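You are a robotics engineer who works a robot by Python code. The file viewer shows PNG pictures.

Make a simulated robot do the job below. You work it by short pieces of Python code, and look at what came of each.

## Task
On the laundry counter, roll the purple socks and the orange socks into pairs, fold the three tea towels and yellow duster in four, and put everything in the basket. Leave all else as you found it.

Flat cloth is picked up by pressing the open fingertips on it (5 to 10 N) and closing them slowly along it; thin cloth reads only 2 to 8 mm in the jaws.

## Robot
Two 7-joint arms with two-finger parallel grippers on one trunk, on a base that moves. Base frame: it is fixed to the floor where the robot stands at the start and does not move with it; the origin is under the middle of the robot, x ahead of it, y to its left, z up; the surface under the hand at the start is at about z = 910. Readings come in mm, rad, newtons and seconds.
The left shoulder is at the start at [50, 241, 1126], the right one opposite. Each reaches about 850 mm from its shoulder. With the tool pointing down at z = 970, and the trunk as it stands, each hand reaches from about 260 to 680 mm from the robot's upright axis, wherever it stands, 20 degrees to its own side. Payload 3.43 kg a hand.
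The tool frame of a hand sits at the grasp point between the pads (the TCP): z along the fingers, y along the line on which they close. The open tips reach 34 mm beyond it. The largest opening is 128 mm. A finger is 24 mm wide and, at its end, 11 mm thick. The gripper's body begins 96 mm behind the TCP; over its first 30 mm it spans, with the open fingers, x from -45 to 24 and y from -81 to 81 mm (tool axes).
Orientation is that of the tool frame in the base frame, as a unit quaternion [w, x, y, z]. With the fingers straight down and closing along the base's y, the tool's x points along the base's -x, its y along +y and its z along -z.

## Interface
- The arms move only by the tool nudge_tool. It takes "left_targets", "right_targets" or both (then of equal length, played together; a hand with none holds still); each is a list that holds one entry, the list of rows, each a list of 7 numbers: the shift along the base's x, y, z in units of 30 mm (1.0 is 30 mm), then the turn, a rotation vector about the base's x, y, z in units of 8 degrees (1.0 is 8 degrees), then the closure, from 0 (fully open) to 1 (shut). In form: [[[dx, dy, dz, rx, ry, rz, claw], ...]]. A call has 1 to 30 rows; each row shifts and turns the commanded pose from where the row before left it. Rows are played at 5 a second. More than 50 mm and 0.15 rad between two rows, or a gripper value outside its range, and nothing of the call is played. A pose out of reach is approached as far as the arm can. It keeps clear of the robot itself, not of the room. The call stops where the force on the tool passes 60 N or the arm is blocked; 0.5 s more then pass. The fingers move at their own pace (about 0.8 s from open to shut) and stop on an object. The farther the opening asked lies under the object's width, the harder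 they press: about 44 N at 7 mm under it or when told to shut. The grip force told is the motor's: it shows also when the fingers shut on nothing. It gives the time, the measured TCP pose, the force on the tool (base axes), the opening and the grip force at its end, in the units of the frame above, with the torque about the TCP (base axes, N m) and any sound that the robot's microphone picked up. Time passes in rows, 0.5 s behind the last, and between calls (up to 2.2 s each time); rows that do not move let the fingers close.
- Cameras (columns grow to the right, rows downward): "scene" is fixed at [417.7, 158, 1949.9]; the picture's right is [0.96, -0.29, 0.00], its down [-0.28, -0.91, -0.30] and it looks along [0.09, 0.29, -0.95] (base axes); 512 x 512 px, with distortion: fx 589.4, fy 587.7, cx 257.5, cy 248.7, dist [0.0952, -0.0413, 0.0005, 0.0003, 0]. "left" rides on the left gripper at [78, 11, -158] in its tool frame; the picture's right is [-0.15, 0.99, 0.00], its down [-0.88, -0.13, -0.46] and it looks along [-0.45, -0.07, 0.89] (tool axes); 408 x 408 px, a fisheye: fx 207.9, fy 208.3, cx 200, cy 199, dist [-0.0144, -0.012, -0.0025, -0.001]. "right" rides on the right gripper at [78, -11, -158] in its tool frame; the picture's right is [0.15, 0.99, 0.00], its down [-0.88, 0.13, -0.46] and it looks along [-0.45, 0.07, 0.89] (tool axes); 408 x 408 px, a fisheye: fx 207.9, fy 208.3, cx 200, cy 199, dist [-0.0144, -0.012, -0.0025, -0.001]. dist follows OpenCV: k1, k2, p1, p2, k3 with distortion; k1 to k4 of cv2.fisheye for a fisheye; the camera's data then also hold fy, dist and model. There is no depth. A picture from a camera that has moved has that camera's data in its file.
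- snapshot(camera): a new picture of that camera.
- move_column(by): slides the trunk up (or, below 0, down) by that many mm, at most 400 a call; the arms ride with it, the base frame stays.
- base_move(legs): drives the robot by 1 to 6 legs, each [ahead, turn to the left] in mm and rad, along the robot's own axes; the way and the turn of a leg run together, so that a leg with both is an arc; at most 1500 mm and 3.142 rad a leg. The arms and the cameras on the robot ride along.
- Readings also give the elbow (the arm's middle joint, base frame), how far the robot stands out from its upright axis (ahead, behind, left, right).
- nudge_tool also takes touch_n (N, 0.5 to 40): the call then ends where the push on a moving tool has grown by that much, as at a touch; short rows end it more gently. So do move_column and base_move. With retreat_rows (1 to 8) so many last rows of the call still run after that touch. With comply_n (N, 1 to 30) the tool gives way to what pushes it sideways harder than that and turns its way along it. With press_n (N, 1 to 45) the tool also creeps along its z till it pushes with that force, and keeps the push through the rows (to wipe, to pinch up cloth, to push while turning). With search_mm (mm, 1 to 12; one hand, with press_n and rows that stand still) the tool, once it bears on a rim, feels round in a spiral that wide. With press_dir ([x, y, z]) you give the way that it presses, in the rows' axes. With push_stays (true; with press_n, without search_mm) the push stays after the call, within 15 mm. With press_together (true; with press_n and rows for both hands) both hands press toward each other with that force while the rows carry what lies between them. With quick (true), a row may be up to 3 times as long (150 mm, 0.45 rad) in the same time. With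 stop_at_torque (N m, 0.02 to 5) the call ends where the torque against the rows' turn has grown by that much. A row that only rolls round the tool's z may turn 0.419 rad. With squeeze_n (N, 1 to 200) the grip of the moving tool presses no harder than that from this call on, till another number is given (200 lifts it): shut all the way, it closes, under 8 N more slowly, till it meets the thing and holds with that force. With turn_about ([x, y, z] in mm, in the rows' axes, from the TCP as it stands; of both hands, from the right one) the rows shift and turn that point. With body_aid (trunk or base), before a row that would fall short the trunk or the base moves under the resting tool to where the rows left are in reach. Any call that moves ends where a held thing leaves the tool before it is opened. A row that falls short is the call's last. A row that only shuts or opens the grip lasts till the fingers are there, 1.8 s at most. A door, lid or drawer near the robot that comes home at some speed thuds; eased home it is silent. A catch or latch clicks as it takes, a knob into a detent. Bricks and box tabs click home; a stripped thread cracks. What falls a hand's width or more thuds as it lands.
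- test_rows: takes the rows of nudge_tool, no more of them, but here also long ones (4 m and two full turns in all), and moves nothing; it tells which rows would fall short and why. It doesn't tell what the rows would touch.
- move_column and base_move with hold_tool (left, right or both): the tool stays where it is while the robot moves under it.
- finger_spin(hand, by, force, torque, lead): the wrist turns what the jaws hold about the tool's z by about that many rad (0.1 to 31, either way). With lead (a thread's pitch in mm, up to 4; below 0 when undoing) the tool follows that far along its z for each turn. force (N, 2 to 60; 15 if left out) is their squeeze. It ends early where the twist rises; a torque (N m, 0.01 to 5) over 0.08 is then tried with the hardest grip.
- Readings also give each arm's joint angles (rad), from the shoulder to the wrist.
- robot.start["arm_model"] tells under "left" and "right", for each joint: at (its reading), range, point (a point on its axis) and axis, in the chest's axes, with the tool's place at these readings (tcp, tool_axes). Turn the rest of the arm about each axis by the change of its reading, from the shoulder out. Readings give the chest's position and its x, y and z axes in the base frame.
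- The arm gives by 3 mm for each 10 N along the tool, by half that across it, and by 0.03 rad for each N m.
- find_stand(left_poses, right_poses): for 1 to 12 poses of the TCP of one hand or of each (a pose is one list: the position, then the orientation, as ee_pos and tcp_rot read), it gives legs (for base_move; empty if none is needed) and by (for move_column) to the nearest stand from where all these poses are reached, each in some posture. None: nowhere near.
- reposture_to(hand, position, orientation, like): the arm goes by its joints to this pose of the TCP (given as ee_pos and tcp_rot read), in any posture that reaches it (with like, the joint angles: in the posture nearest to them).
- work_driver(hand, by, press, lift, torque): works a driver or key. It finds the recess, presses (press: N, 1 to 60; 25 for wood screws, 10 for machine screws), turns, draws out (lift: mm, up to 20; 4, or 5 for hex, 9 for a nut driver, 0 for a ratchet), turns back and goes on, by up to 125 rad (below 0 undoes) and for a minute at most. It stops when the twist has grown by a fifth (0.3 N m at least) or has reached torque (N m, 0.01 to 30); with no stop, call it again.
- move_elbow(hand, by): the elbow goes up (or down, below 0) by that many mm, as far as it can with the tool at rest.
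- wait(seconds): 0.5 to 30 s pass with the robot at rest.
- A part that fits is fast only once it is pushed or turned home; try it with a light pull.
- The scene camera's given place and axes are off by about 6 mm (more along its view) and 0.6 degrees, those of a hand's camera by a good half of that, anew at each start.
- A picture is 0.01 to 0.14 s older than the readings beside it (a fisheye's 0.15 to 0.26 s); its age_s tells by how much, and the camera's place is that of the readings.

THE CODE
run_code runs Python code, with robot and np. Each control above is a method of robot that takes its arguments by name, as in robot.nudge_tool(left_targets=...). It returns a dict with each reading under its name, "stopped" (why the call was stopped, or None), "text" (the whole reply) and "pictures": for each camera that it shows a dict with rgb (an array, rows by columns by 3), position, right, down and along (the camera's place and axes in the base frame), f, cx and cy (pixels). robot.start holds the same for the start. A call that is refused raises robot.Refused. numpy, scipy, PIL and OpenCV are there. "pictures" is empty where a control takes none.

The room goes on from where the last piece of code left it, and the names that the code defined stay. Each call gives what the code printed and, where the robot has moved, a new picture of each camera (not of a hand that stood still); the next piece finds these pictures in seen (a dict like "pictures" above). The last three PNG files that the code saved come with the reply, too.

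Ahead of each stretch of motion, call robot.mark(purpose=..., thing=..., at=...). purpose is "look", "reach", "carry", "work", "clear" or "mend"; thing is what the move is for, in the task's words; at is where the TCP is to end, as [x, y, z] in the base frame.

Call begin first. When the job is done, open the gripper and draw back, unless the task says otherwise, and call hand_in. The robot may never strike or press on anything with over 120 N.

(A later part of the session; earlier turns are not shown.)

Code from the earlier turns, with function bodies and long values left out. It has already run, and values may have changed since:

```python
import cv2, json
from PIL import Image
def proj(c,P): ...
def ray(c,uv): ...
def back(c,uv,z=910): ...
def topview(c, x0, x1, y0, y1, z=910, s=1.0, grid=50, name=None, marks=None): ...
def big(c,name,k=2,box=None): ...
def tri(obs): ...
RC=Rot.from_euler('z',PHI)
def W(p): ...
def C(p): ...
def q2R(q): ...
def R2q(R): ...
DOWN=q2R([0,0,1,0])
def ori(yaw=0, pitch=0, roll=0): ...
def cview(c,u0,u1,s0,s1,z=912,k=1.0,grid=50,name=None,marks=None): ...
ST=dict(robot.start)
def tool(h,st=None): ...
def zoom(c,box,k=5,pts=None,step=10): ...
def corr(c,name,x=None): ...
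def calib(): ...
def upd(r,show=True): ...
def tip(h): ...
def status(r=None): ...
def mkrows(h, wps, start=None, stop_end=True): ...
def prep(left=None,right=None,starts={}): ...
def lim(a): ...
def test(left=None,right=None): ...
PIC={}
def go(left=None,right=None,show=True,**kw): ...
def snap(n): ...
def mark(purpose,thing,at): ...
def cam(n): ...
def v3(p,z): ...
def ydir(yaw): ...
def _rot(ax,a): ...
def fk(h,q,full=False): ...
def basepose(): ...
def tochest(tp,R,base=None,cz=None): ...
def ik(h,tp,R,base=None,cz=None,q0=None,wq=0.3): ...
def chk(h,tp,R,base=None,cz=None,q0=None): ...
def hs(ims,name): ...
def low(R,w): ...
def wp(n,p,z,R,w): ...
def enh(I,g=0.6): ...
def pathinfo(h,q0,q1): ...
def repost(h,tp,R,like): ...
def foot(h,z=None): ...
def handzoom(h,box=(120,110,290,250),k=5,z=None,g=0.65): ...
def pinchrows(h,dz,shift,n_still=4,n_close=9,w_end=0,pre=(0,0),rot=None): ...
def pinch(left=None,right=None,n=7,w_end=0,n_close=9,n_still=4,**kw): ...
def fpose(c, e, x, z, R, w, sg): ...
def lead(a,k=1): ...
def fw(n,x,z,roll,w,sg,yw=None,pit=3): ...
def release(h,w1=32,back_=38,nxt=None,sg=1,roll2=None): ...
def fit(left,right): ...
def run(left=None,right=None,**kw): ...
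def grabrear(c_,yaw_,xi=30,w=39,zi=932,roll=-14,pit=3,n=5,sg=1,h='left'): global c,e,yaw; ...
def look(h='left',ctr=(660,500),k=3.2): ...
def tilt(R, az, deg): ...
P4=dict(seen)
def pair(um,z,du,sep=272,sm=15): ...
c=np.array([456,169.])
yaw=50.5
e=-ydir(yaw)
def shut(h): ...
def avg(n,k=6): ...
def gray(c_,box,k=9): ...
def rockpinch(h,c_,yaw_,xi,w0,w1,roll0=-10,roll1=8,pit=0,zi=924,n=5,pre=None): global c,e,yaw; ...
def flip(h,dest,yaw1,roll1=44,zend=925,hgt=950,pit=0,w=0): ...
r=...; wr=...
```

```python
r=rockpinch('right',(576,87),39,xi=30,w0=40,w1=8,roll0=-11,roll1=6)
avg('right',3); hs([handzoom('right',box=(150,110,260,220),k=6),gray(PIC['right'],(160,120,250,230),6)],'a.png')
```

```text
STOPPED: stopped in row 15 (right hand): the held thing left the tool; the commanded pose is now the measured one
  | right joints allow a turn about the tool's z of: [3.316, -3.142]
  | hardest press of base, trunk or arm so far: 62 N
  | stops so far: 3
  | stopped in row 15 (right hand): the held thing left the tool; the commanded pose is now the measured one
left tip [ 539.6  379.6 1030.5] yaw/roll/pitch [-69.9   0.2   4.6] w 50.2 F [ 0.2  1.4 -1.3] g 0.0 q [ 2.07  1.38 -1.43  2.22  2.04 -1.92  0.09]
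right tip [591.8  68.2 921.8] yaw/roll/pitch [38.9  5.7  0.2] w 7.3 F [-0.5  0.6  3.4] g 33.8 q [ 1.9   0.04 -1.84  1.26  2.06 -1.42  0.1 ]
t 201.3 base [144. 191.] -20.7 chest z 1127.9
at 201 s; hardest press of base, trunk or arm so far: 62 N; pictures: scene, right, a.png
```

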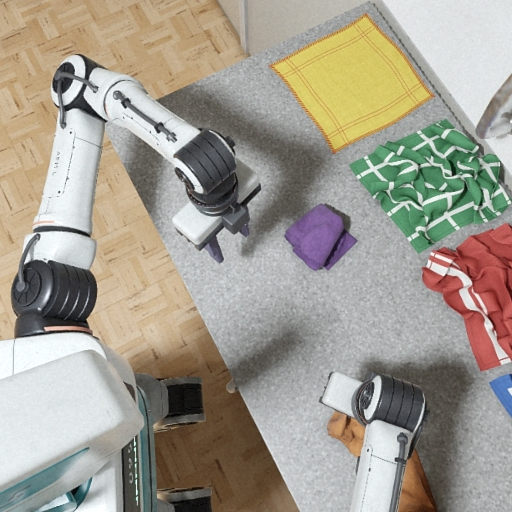

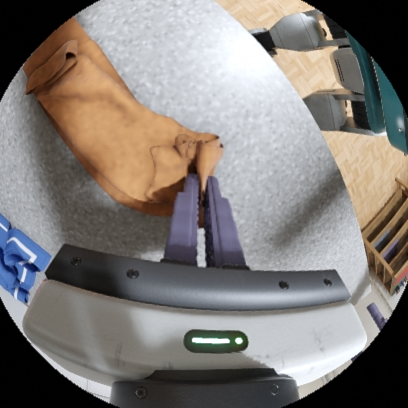

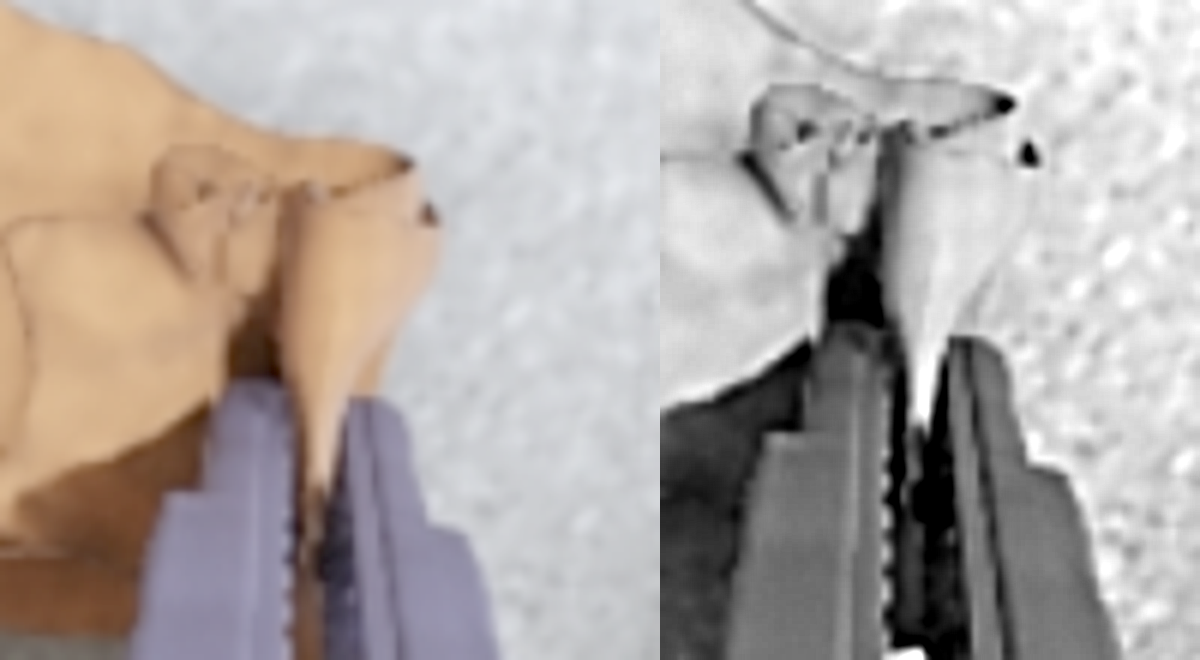

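```python
wr=flip('right',(617,14),17,roll1=42,zend=925,hgt=960,w=4)
r=run(None,wr)
avg('right',3); hs([handzoom('right',box=(130,100,260,230),k=6),gray(PIC['right'],(140,100,250,230),6)],'a.png')
```

```text
| right joints allow a turn about the tool's z of: [3.142, -2.967]
  | hardest press of base, trunk or arm so far: 62 N
  | stops so far: 3
left tip [ 539.8  379.6 1030.4] yaw/roll/pitch [-69.9   0.2   4.6] w 50.2 F [-0.2  1.4 -1.7] g 0.1 q [ 2.07  1.38 -1.43  2.22  2.04 -1.92  0.09]
right tip [616.8  13.7 933.2] yaw/roll/pitch [17.2 42.   0.2] w 7.5 F [1.9 1.  3.8] g 20.4 q [ 1.63  0.23 -1.69  0.84  2.41 -1.58 -0.07]
t 203.8 base [144. 191.] -20.7 chest z 1127.6
at 204 s; hardest press of base, trunk or arm so far: 62 N; pictures: scene, right, a.png
```

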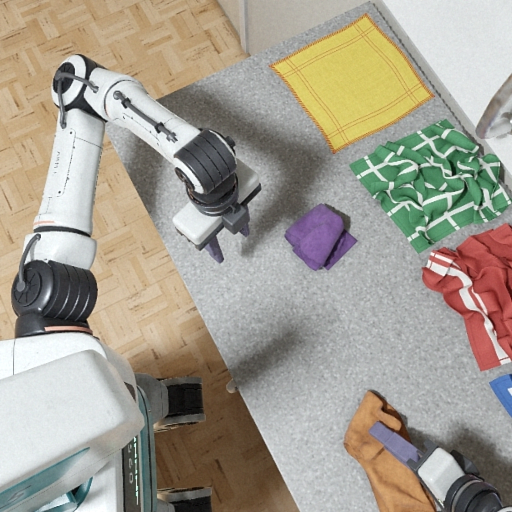

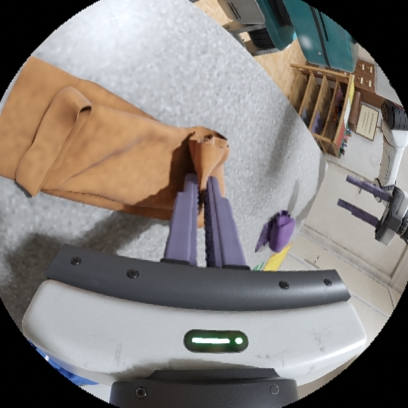

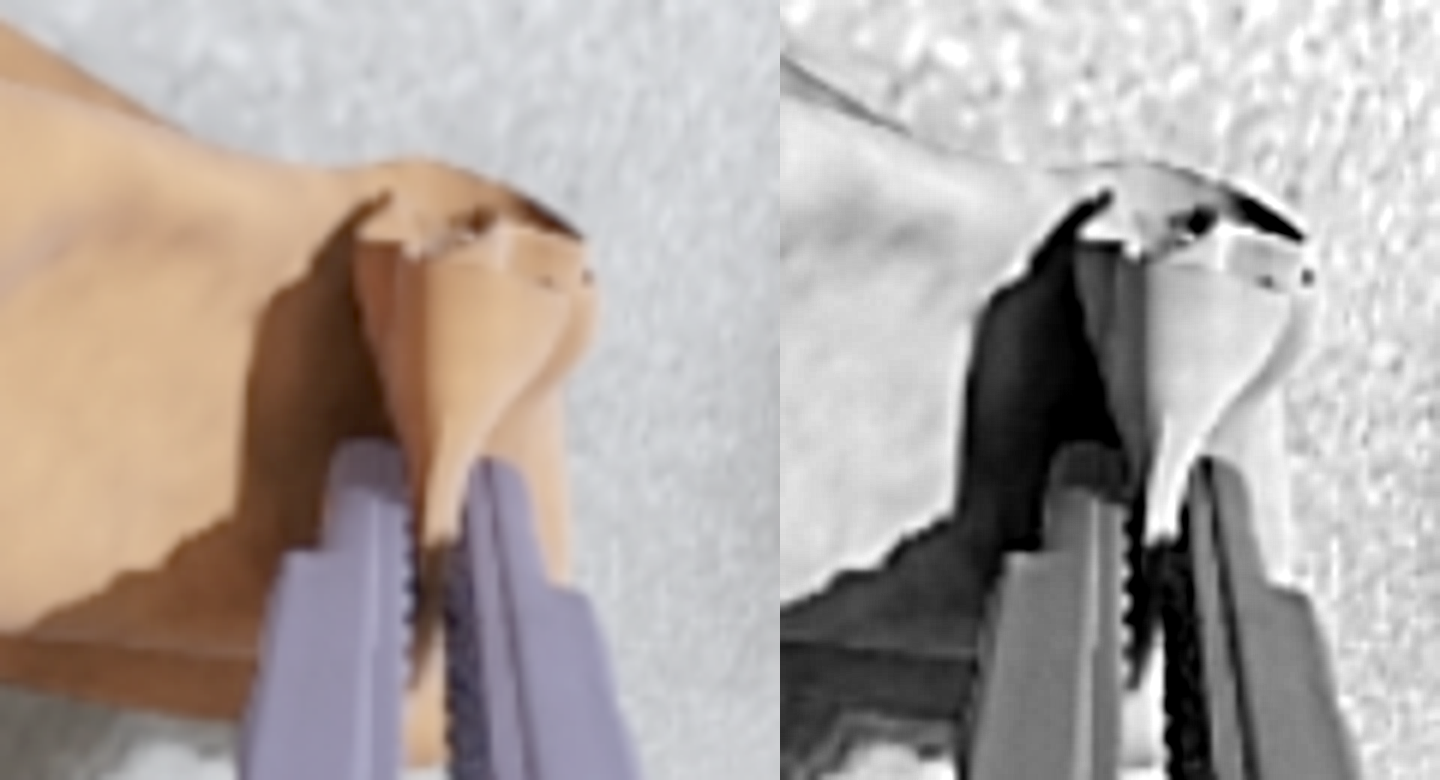

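```python
wr=release('right',w1=32,roll2=ori(16,0,32))+[(7,v3((612,32),970),ori(14,0,-10),44)]
r=run(None,wr,ld=1)
look('right',ctr=(610,0)); avg('right',3); gray(PIC['right'],(130,110,260,230),6).save('b.png')
```

```text
| right joints allow a turn about the tool's z of: [2.618, -3.491]
  | hardest press of base, trunk or arm so far: 62 N
  | stops so far: 3
left tip [ 539.9  379.5 1030.2] yaw/roll/pitch [-69.9   0.2   4.6] w 50.2 F [ 0.4  2.4 -1.6] g 0.0 q [ 2.07  1.38 -1.44  2.22  2.04 -1.92  0.09]
right tip [612.3  31.8 969.4] yaw/roll/pitch [13.9 -9.9 -0.2] w 43.4 F [1.7 0.3 0.2] g 0.0 q [ 2.07 -0.05 -1.94  1.22  2.03 -1.51  0.54]
t 208.3 base [144. 191.] -20.7 chest z 1128.7
at 208 s; hardest press of base, trunk or arm so far: 62 N; pictures: scene, right, a.png, b.png
```

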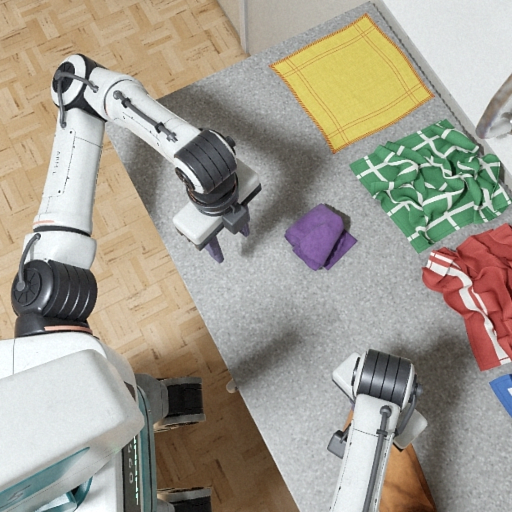

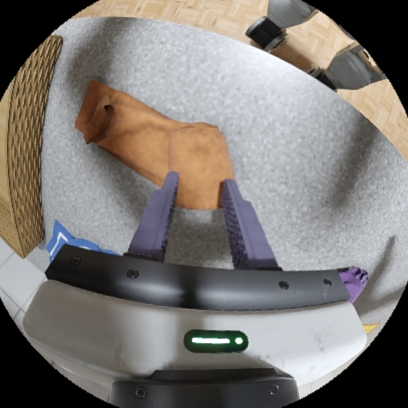

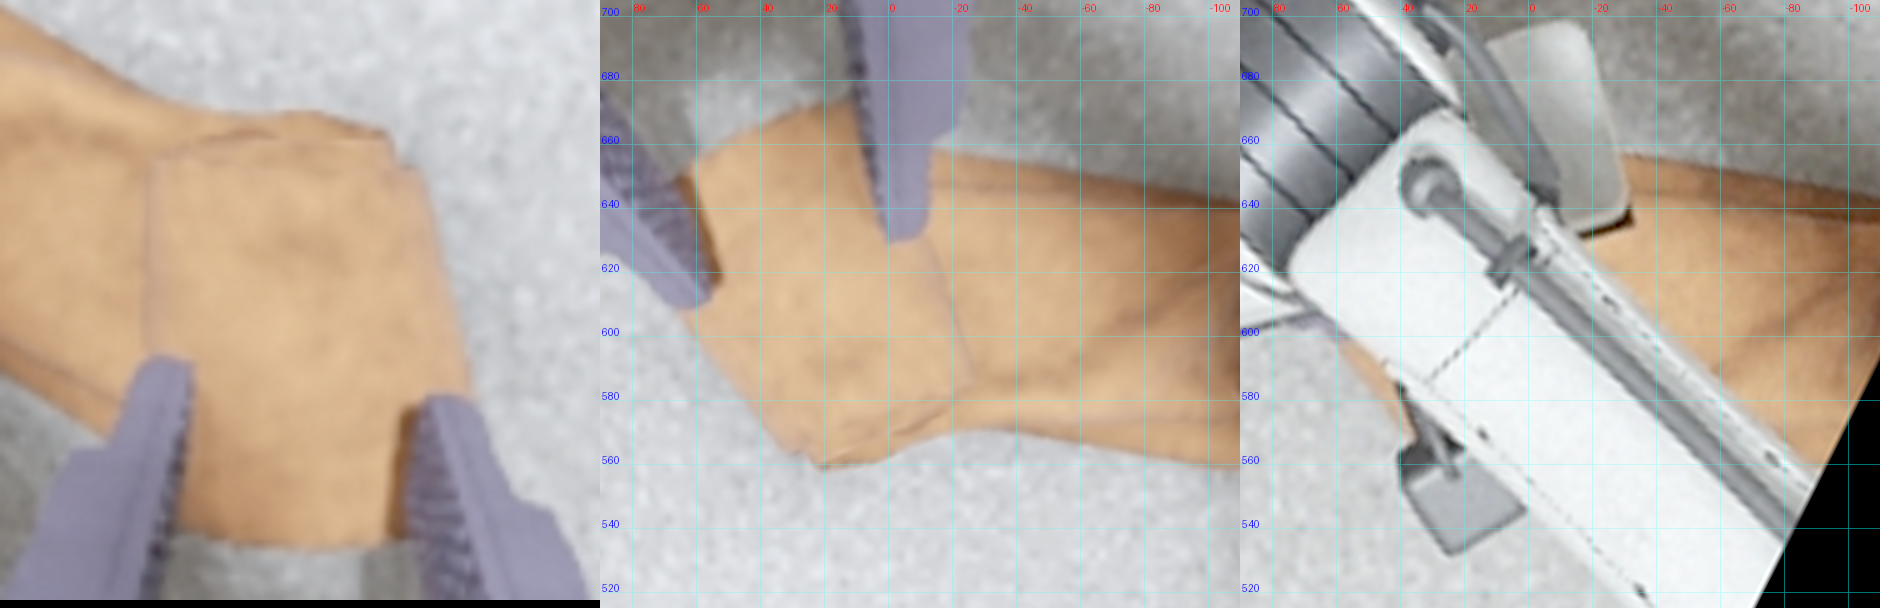

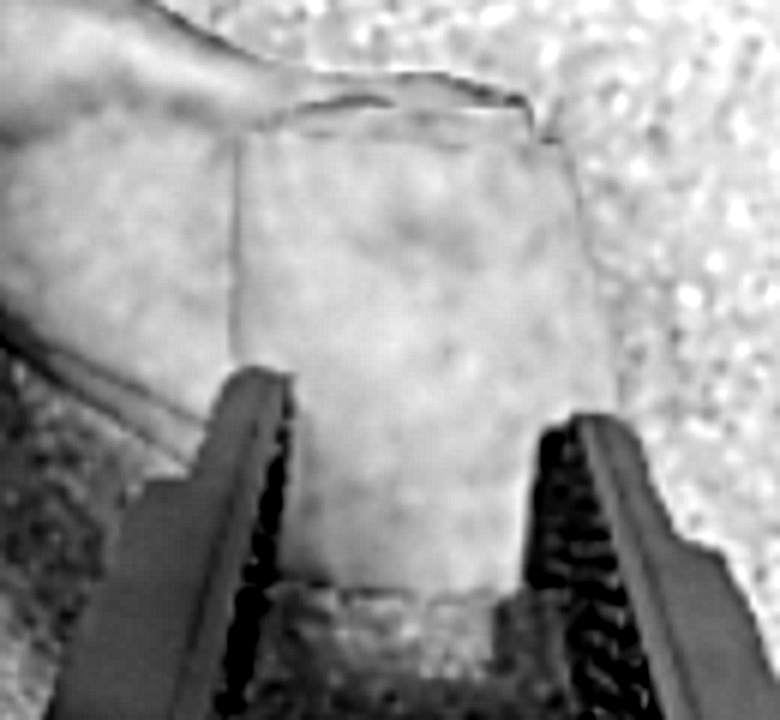

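```python
r=rockpinch('right',(606,62),29,xi=31,w0=42,w1=8,roll0=-11,roll1=6)
avg('right',3); A=gray(PIC['right'],(150,110,260,230),6)
if ST['right_gripper_force']>6:
    wr=flip('right',(616,-18),7,roll1=42,zend=926,hgt=955,w=max(0,ST['right_grip_width']-3))
    r=run(None,wr)
avg('right',3); hs([A,gray(PIC['right'],(140,100,250,220),6)],'a.png')
```

```text
STOPPED: stopped in row 14 (right hand): the held thing left the tool; the commanded pose is now the measured one
  | right joints allow a turn about the tool's z of: [3.142, -3.142]
  | hardest press of base, trunk or arm so far: 62 N
  | stops so far: 3
  | stopped in row 14 (right hand): the held thing left the tool; the commanded pose is now the measured one
left tip [ 539.8  379.5 1030.4] yaw/roll/pitch [-69.9   0.2   4.6] w 50.2 F [ 1.1  1.3 -0.7] g 0.0 q [ 2.07  1.38 -1.43  2.22  2.04 -1.92  0.09]
right tip [618.1  42.1 927. ] yaw/roll/pitch [29.2  5.9  0.1] w 7.8 F [-0.5  0.3  4.1] g 7.3 q [ 1.87  0.05 -1.83  1.14  2.05 -1.46  0.16]
t 213.5 base [144. 191.] -20.7 chest z 1128.7
  | right joints allow a turn about the tool's z of: [3.142, -3.142]
  | hardest press of base, trunk or arm so far: 62 N
  | stops so far: 3
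left tip [ 539.8  379.5 1030.5] yaw/roll/pitch [-69.9   0.2   4.6] w 50.2 F [ 0.9  1.6 -1. ] g 0.0 q [ 2.07  1.38 -1.43  2.22  2.04 -1.92  0.09]
right tip [616.5 -18.9 933.9] yaw/roll/pitch [ 7.4 42.3  0.5] w 6.5 F [2.3 0.7 3.9] g 11.4 q [ 1.62  0.41 -1.66  1.02  2.38 -1.46  0.07]
t 215.9 base [144. 191.] -20.7 chest z 1128.3
at 216 s; hardest press of base, trunk or arm so far: 62 N; pictures: scene, right, a.png
```

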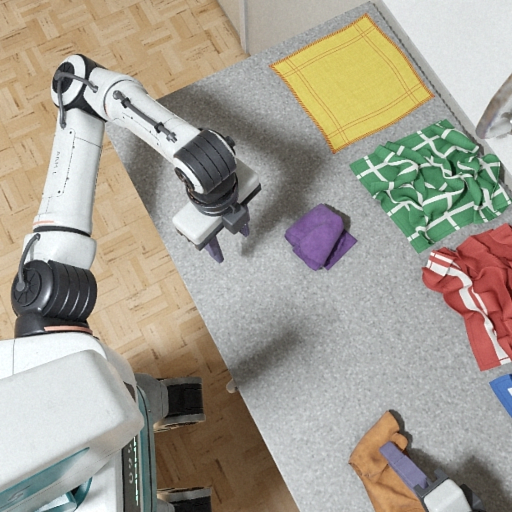

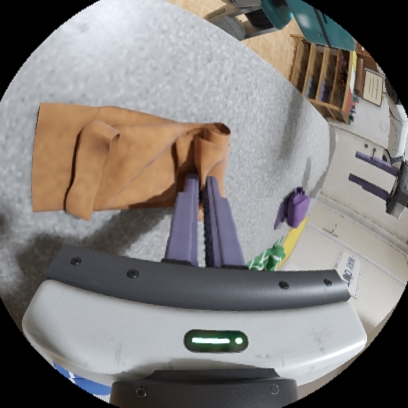

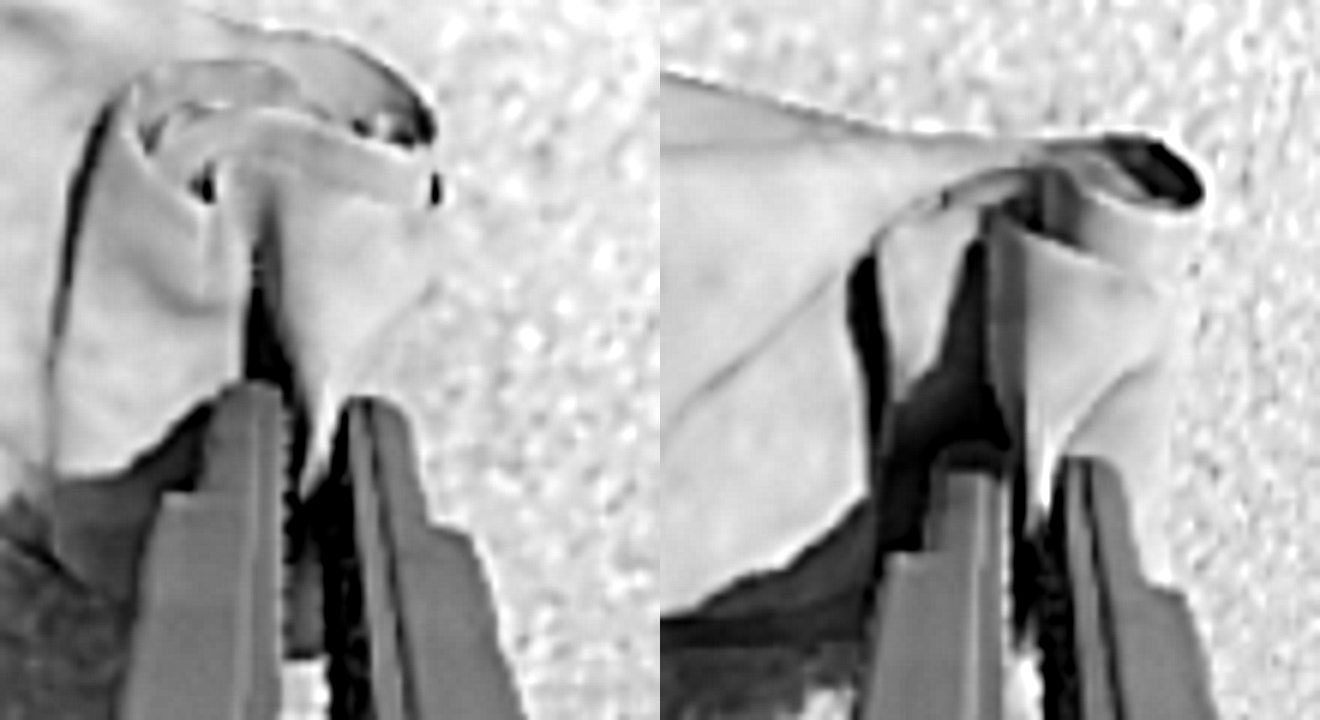

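```python
wr=release('right',w1=30,roll2=ori(6,0,32))+[(7,v3((614,-2),975),ori(5,0,-12),48)]
r=run(None,wr,ld=1)
look('right',ctr=(610,-30)); avg('right',3); gray(PIC['right'],(110,100,260,230),6).save('b.png')
```

```text
| right joints allow a turn about the tool's z of: [2.443, -3.665]
  | hardest press of base, trunk or arm so far: 62 N
  | stops so far: 3
left tip [ 539.7  379.4 1030.4] yaw/roll/pitch [-69.9   0.2   4.6] w 50.2 F [ 1.2  1.2 -0.9] g 0.1 q [ 2.07  1.38 -1.44  2.22  2.04 -1.92  0.09]
right tip [614.1  -2.  974.9] yaw/roll/pitch [  4.6 -12.5  -0.2] w 48.1 F [-0.7  0.   0. ] g 0.1 q [ 2.06 -0.02 -1.94  1.19  2.   -1.57  0.65]
t 219.6 base [144. 191.] -20.7 chest z 1128.8
at 220 s; hardest press of base, trunk or arm so far: 62 N; pictures: scene, right, a.png, b.png
```

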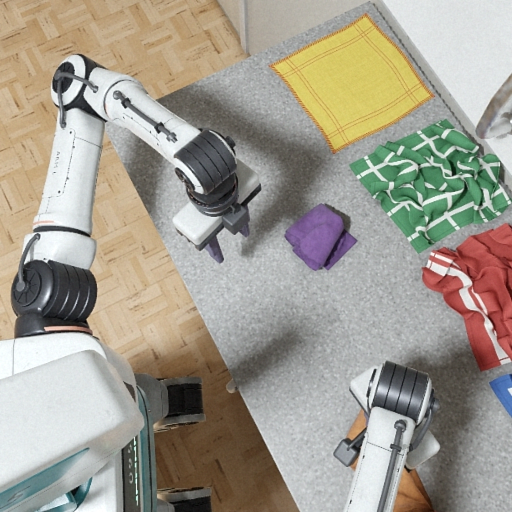

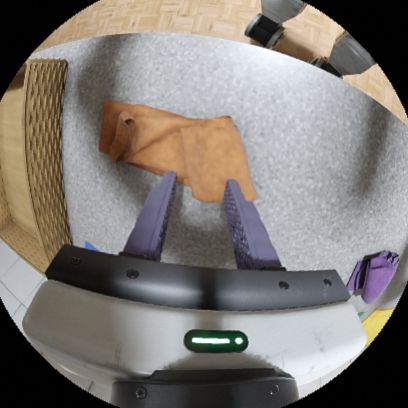

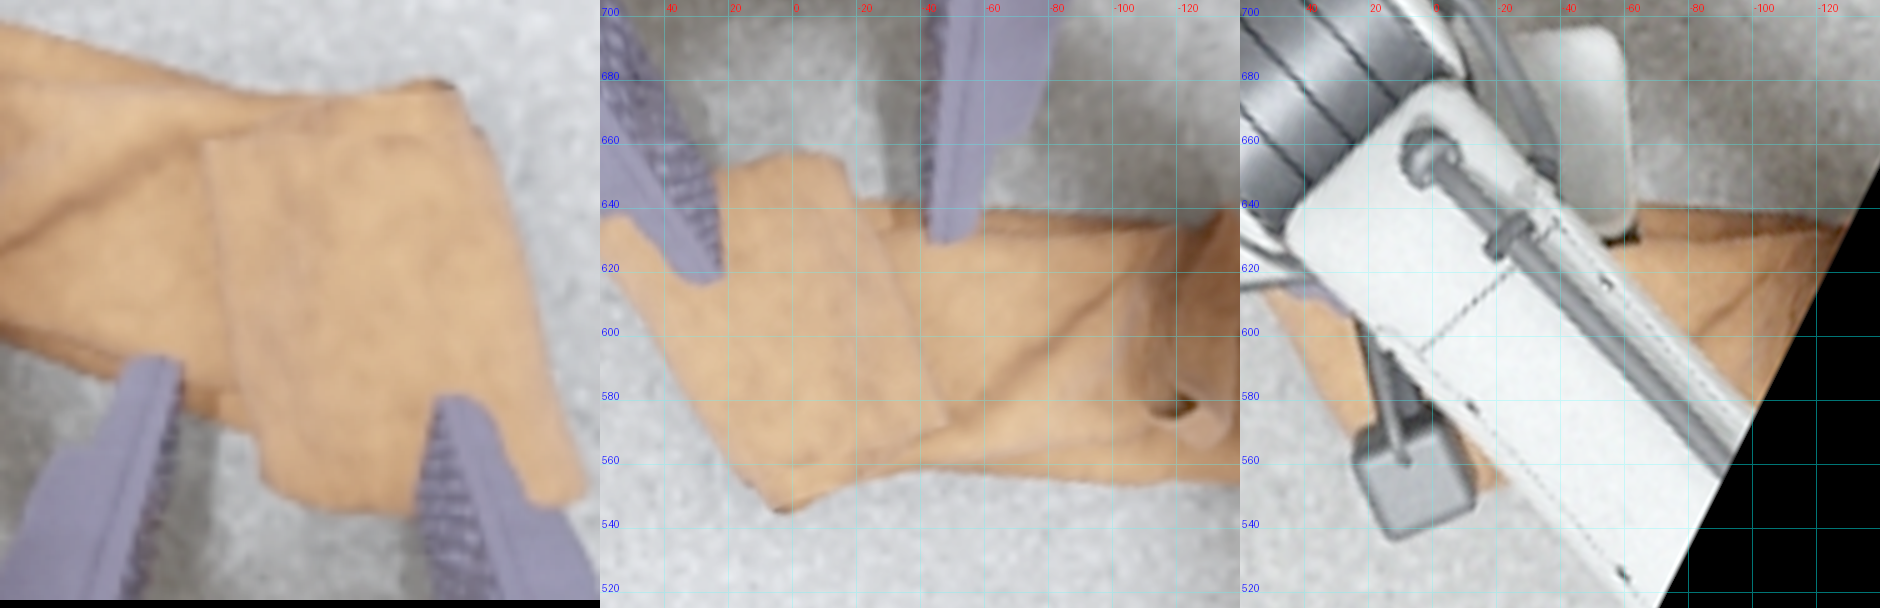

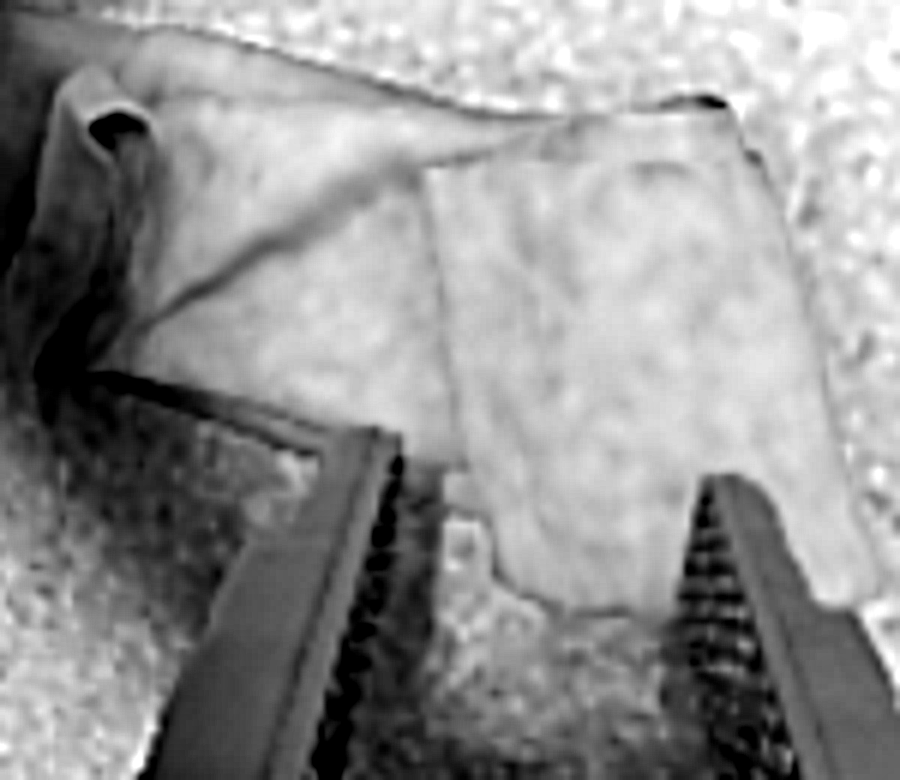

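```python
wr=grabrear((593,38),29,xi=42,w=52,zi=932,roll=-14,pit=0)
r=run(None,wr,show=False)
if r and not r['stopped']:
    r=pinch(right=(-7,18*e),n=7,n_close=11,n_still=4,squeeze_n=14); shut('right')
avg('right',3); hs([handzoom('right',box=(140,100,260,230),k=6),gray(PIC['right'],(140,100,260,230),6)],'a.png')
```

```text
| right joints allow a turn about the tool's z of: [2.793, -3.316]
  | hardest press of base, trunk or arm so far: 62 N
  | stops so far: 3
left tip [ 539.5  379.7 1030.5] yaw/roll/pitch [-69.9   0.2   4.6] w 50.2 F [-0.5  1.4 -0.8] g 0.0 q [ 2.06  1.38 -1.44  2.22  2.04 -1.91  0.09]
right tip [610.5   7.8 921.1] yaw/roll/pitch [ 29.  -14.    0.6] w 16.4 F [-0.9  1.5  6.6] g 7.8 q [ 2.    0.04 -1.95  1.42  1.83 -1.4   0.42]
t 225.6 base [144. 191.] -20.7 chest z 1129.2
right w 16.4 g 7.8
at 226 s; hardest press of base, trunk or arm so far: 62 N; pictures: scene, right, a.png
```

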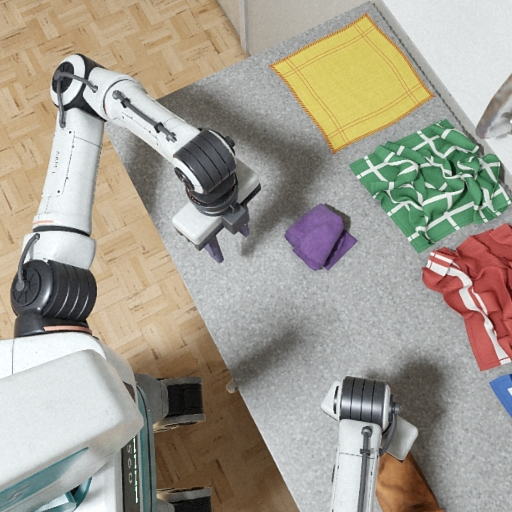

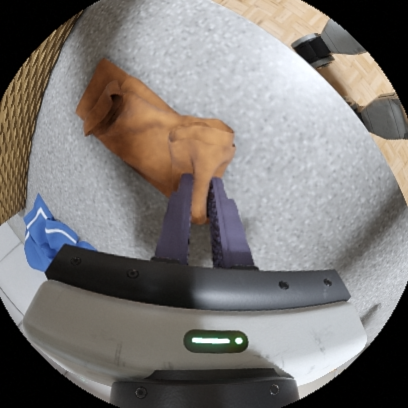

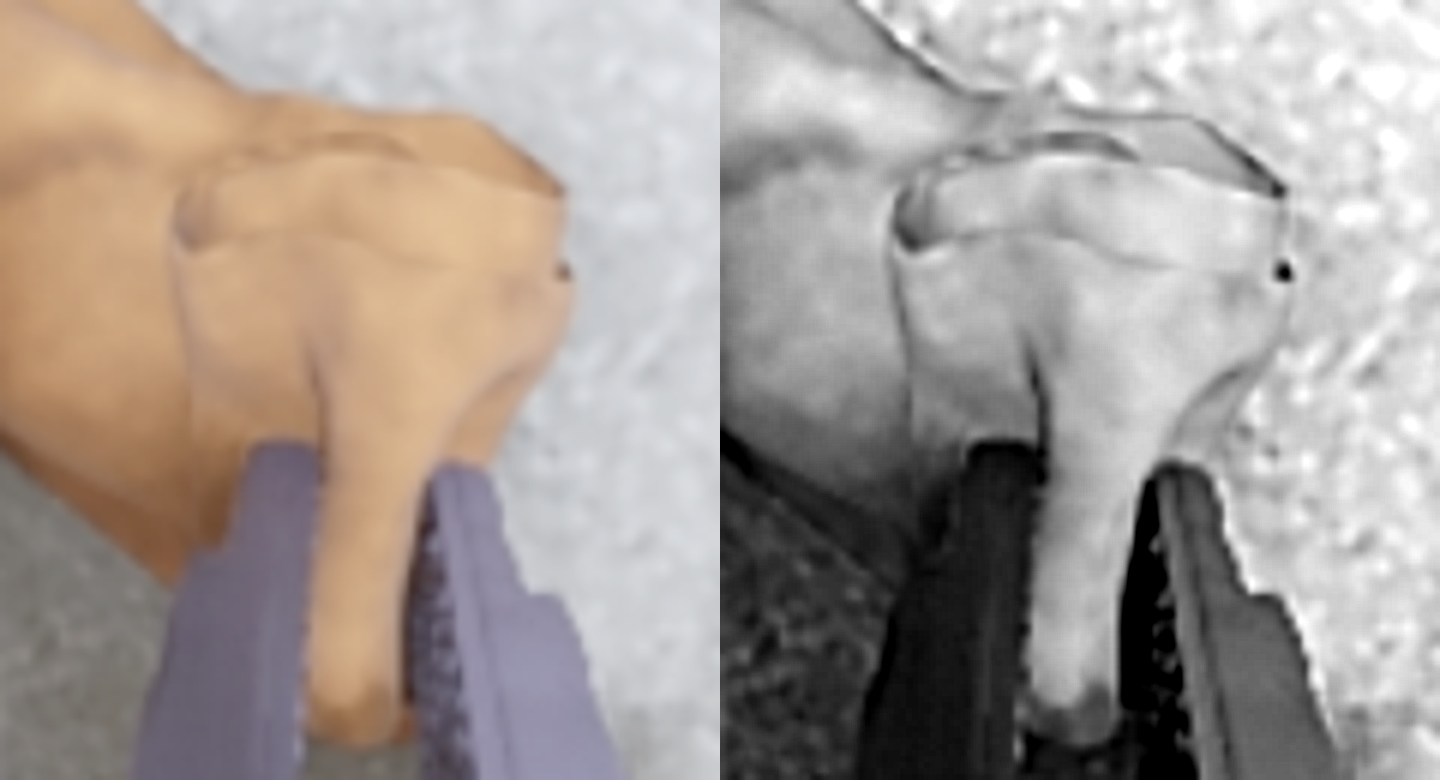

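```python
wr=flip('right',(610,-68),0,roll1=40,zend=927,hgt=965,w=0)
wr=[(4,)+wr[0][1:],(3,)+wr[1][1:],(5,)+wr[2][1:]]
r=run(None,wr)
avg('right',3); hs([handzoom('right',box=(120,100,260,230),k=5),gray(PIC['right'],(120,100,260,230),5)],'a.png')
```

```text
| right joints allow a turn about the tool's z of: [2.967, -3.142]
  | hardest press of base, trunk or arm so far: 62 N
  | stops so far: 3
left tip [ 539.7  379.6 1030.4] yaw/roll/pitch [-69.9   0.2   4.6] w 50.2 F [-0.2  1.1  0.2] g 0.0 q [ 2.07  1.38 -1.43  2.22  2.04 -1.92  0.09]
right tip [610.2 -68.9 932.7] yaw/roll/pitch [ 0.5 40.2 -0.3] w 13.5 F [-0.1  0.9  2.6] g 12.0 q [ 1.64  0.53 -1.67  1.1   2.35 -1.43  0.12]
t 229.5 base [144. 191.] -20.7 chest z 1128.7
at 230 s; hardest press of base, trunk or arm so far: 62 N; pictures: scene, right, a.png
```

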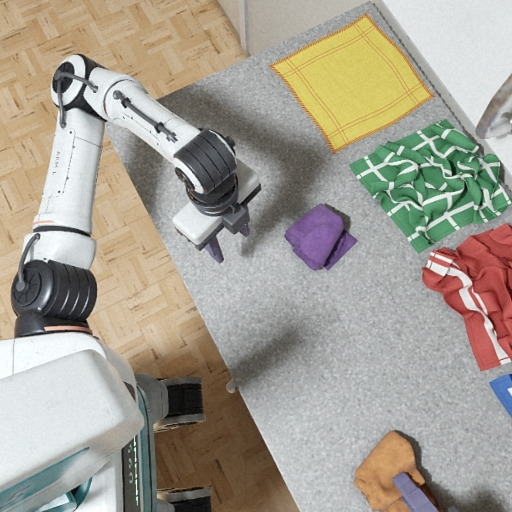

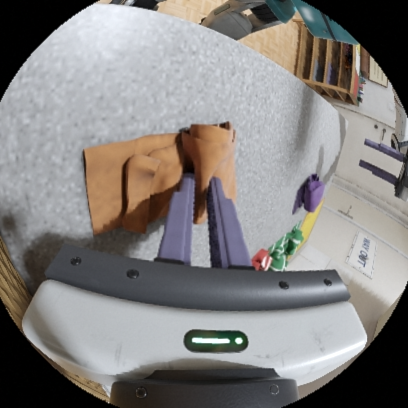

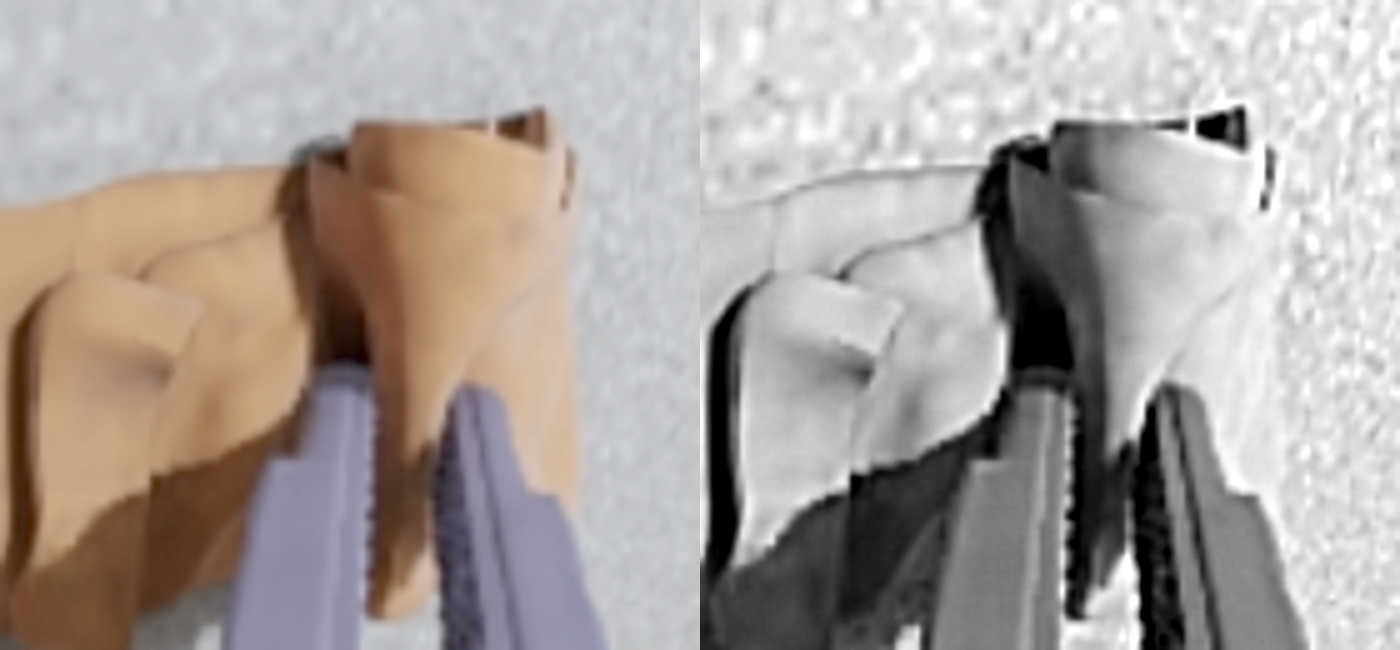

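```python
wr=release('right',w1=36,back_=34,roll2=ori(0,0,28))+[(6,v3((608,-45),978),ori(2,0,-12),54)]
r=run(None,wr,ld=1)
look('right',ctr=(610,-70)); avg('right',3); gray(PIC['right'],(110,100,260,230),6).save('b.png')
```

```text
| right joints allow a turn about the tool's z of: [2.618, -3.665]
  | hardest press of base, trunk or arm so far: 62 N
  | stops so far: 3
left tip [ 539.9  379.5 1030.4] yaw/roll/pitch [-69.9   0.2   4.6] w 50.2 F [-0.5  1.2 -1.7] g 0.1 q [ 2.06  1.38 -1.44  2.22  2.04 -1.91  0.09]
right tip [607.5 -44.6 977.8] yaw/roll/pitch [  1.6 -12.1   0. ] w 54.9 F [0.5 0.1 0.1] g 0.1 q [ 2.06  0.1  -1.94  1.26  1.96 -1.58  0.66]
t 234.0 base [144. 191.] -20.7 chest z 1129.1
at 234 s; hardest press of base, trunk or arm so far: 62 N; pictures: scene, right, a.png, b.png
```

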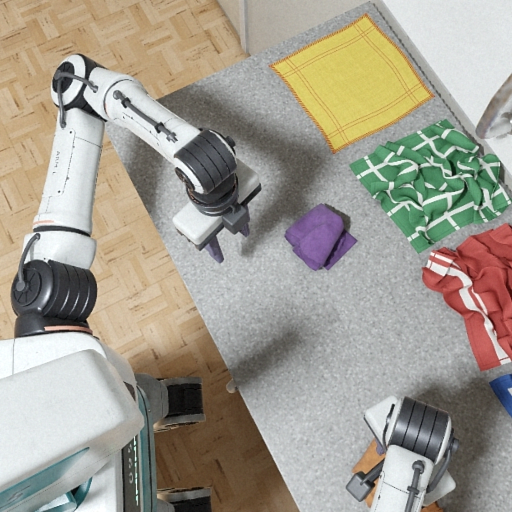

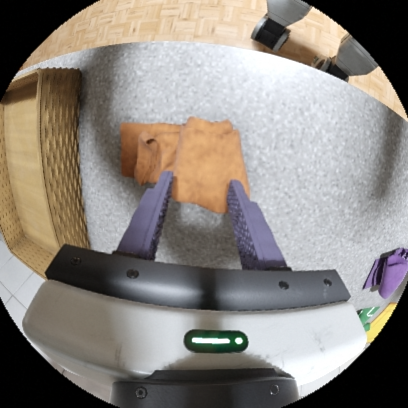

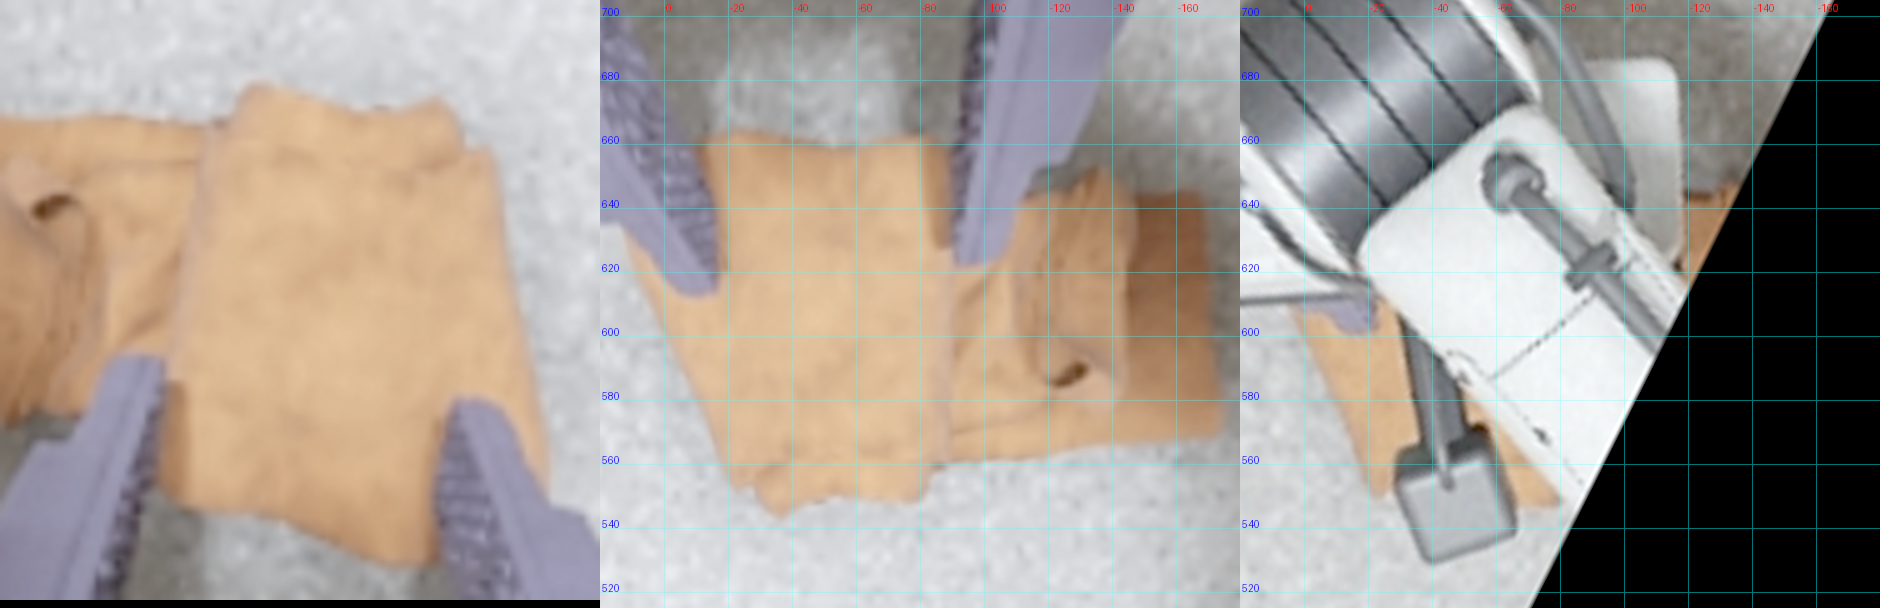

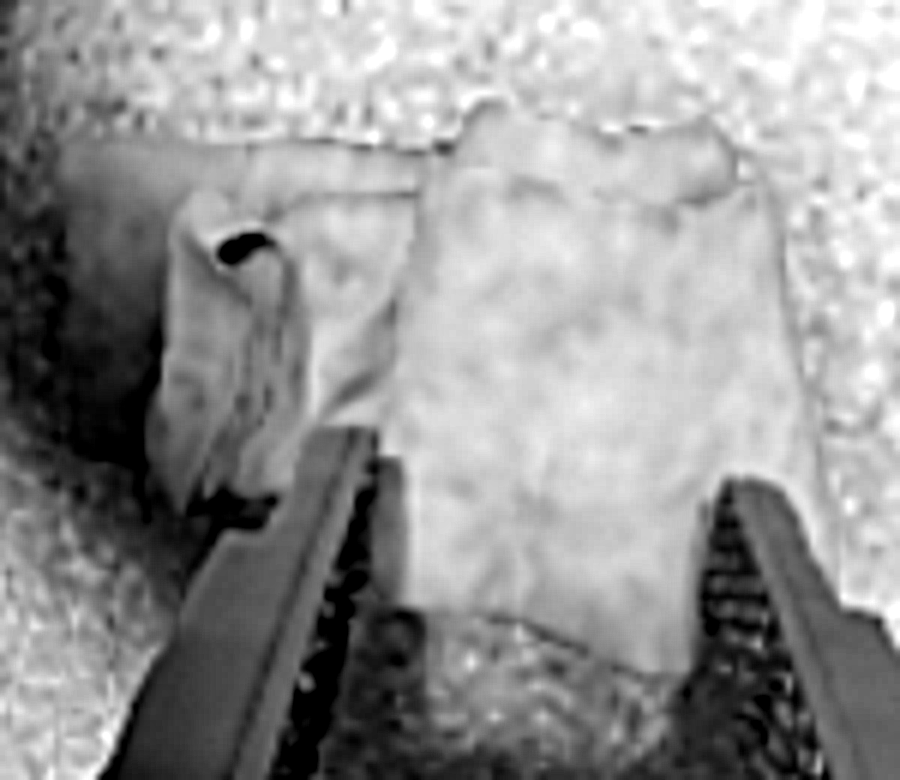

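```python
wr=grabrear((604,0),13,xi=52,w=64,zi=934,roll=-13,pit=0)
r=run(None,wr,show=False)
if r and not r['stopped']:
    r=pinch(right=(-8,22*e),n=7,n_close=12,n_still=4,squeeze_n=14); shut('right')
avg('right',3); hs([handzoom('right',box=(120,100,260,230),k=5),gray(PIC['right'],(120,100,260,230),5)],'a.png')
p4=corr(P4['right'],'right'); zoom(P4['right'],(260,20,408,310),3).save('b.png'); zoom(PIC['right'],(0,20,150,300),3).save('c.png')
```

```text
| right joints allow a turn about the tool's z of: [2.618, -3.491]
  | hardest press of base, trunk or arm so far: 62 N
  | stops so far: 3
left tip [ 539.4  379.7 1030.5] yaw/roll/pitch [-69.9   0.2   4.6] w 50.2 F [ 0.3  1.1 -0.5] g 0.0 q [ 2.07  1.38 -1.44  2.22  2.04 -1.92  0.09]
right tip [614.  -42.  921.6] yaw/roll/pitch [ 13.1 -13.2   0.3] w 17.2 F [0.9 0.3 8.5] g 6.9 q [ 1.97  0.11 -1.97  1.35  1.85 -1.45  0.55]
t 241.0 base [144. 191.] -20.7 chest z 1128.8
right w 14.0 g 11.5
at 242 s; hardest press of base, trunk or arm so far: 62 N; pictures: scene, right, a.png, b.png, c.png
```

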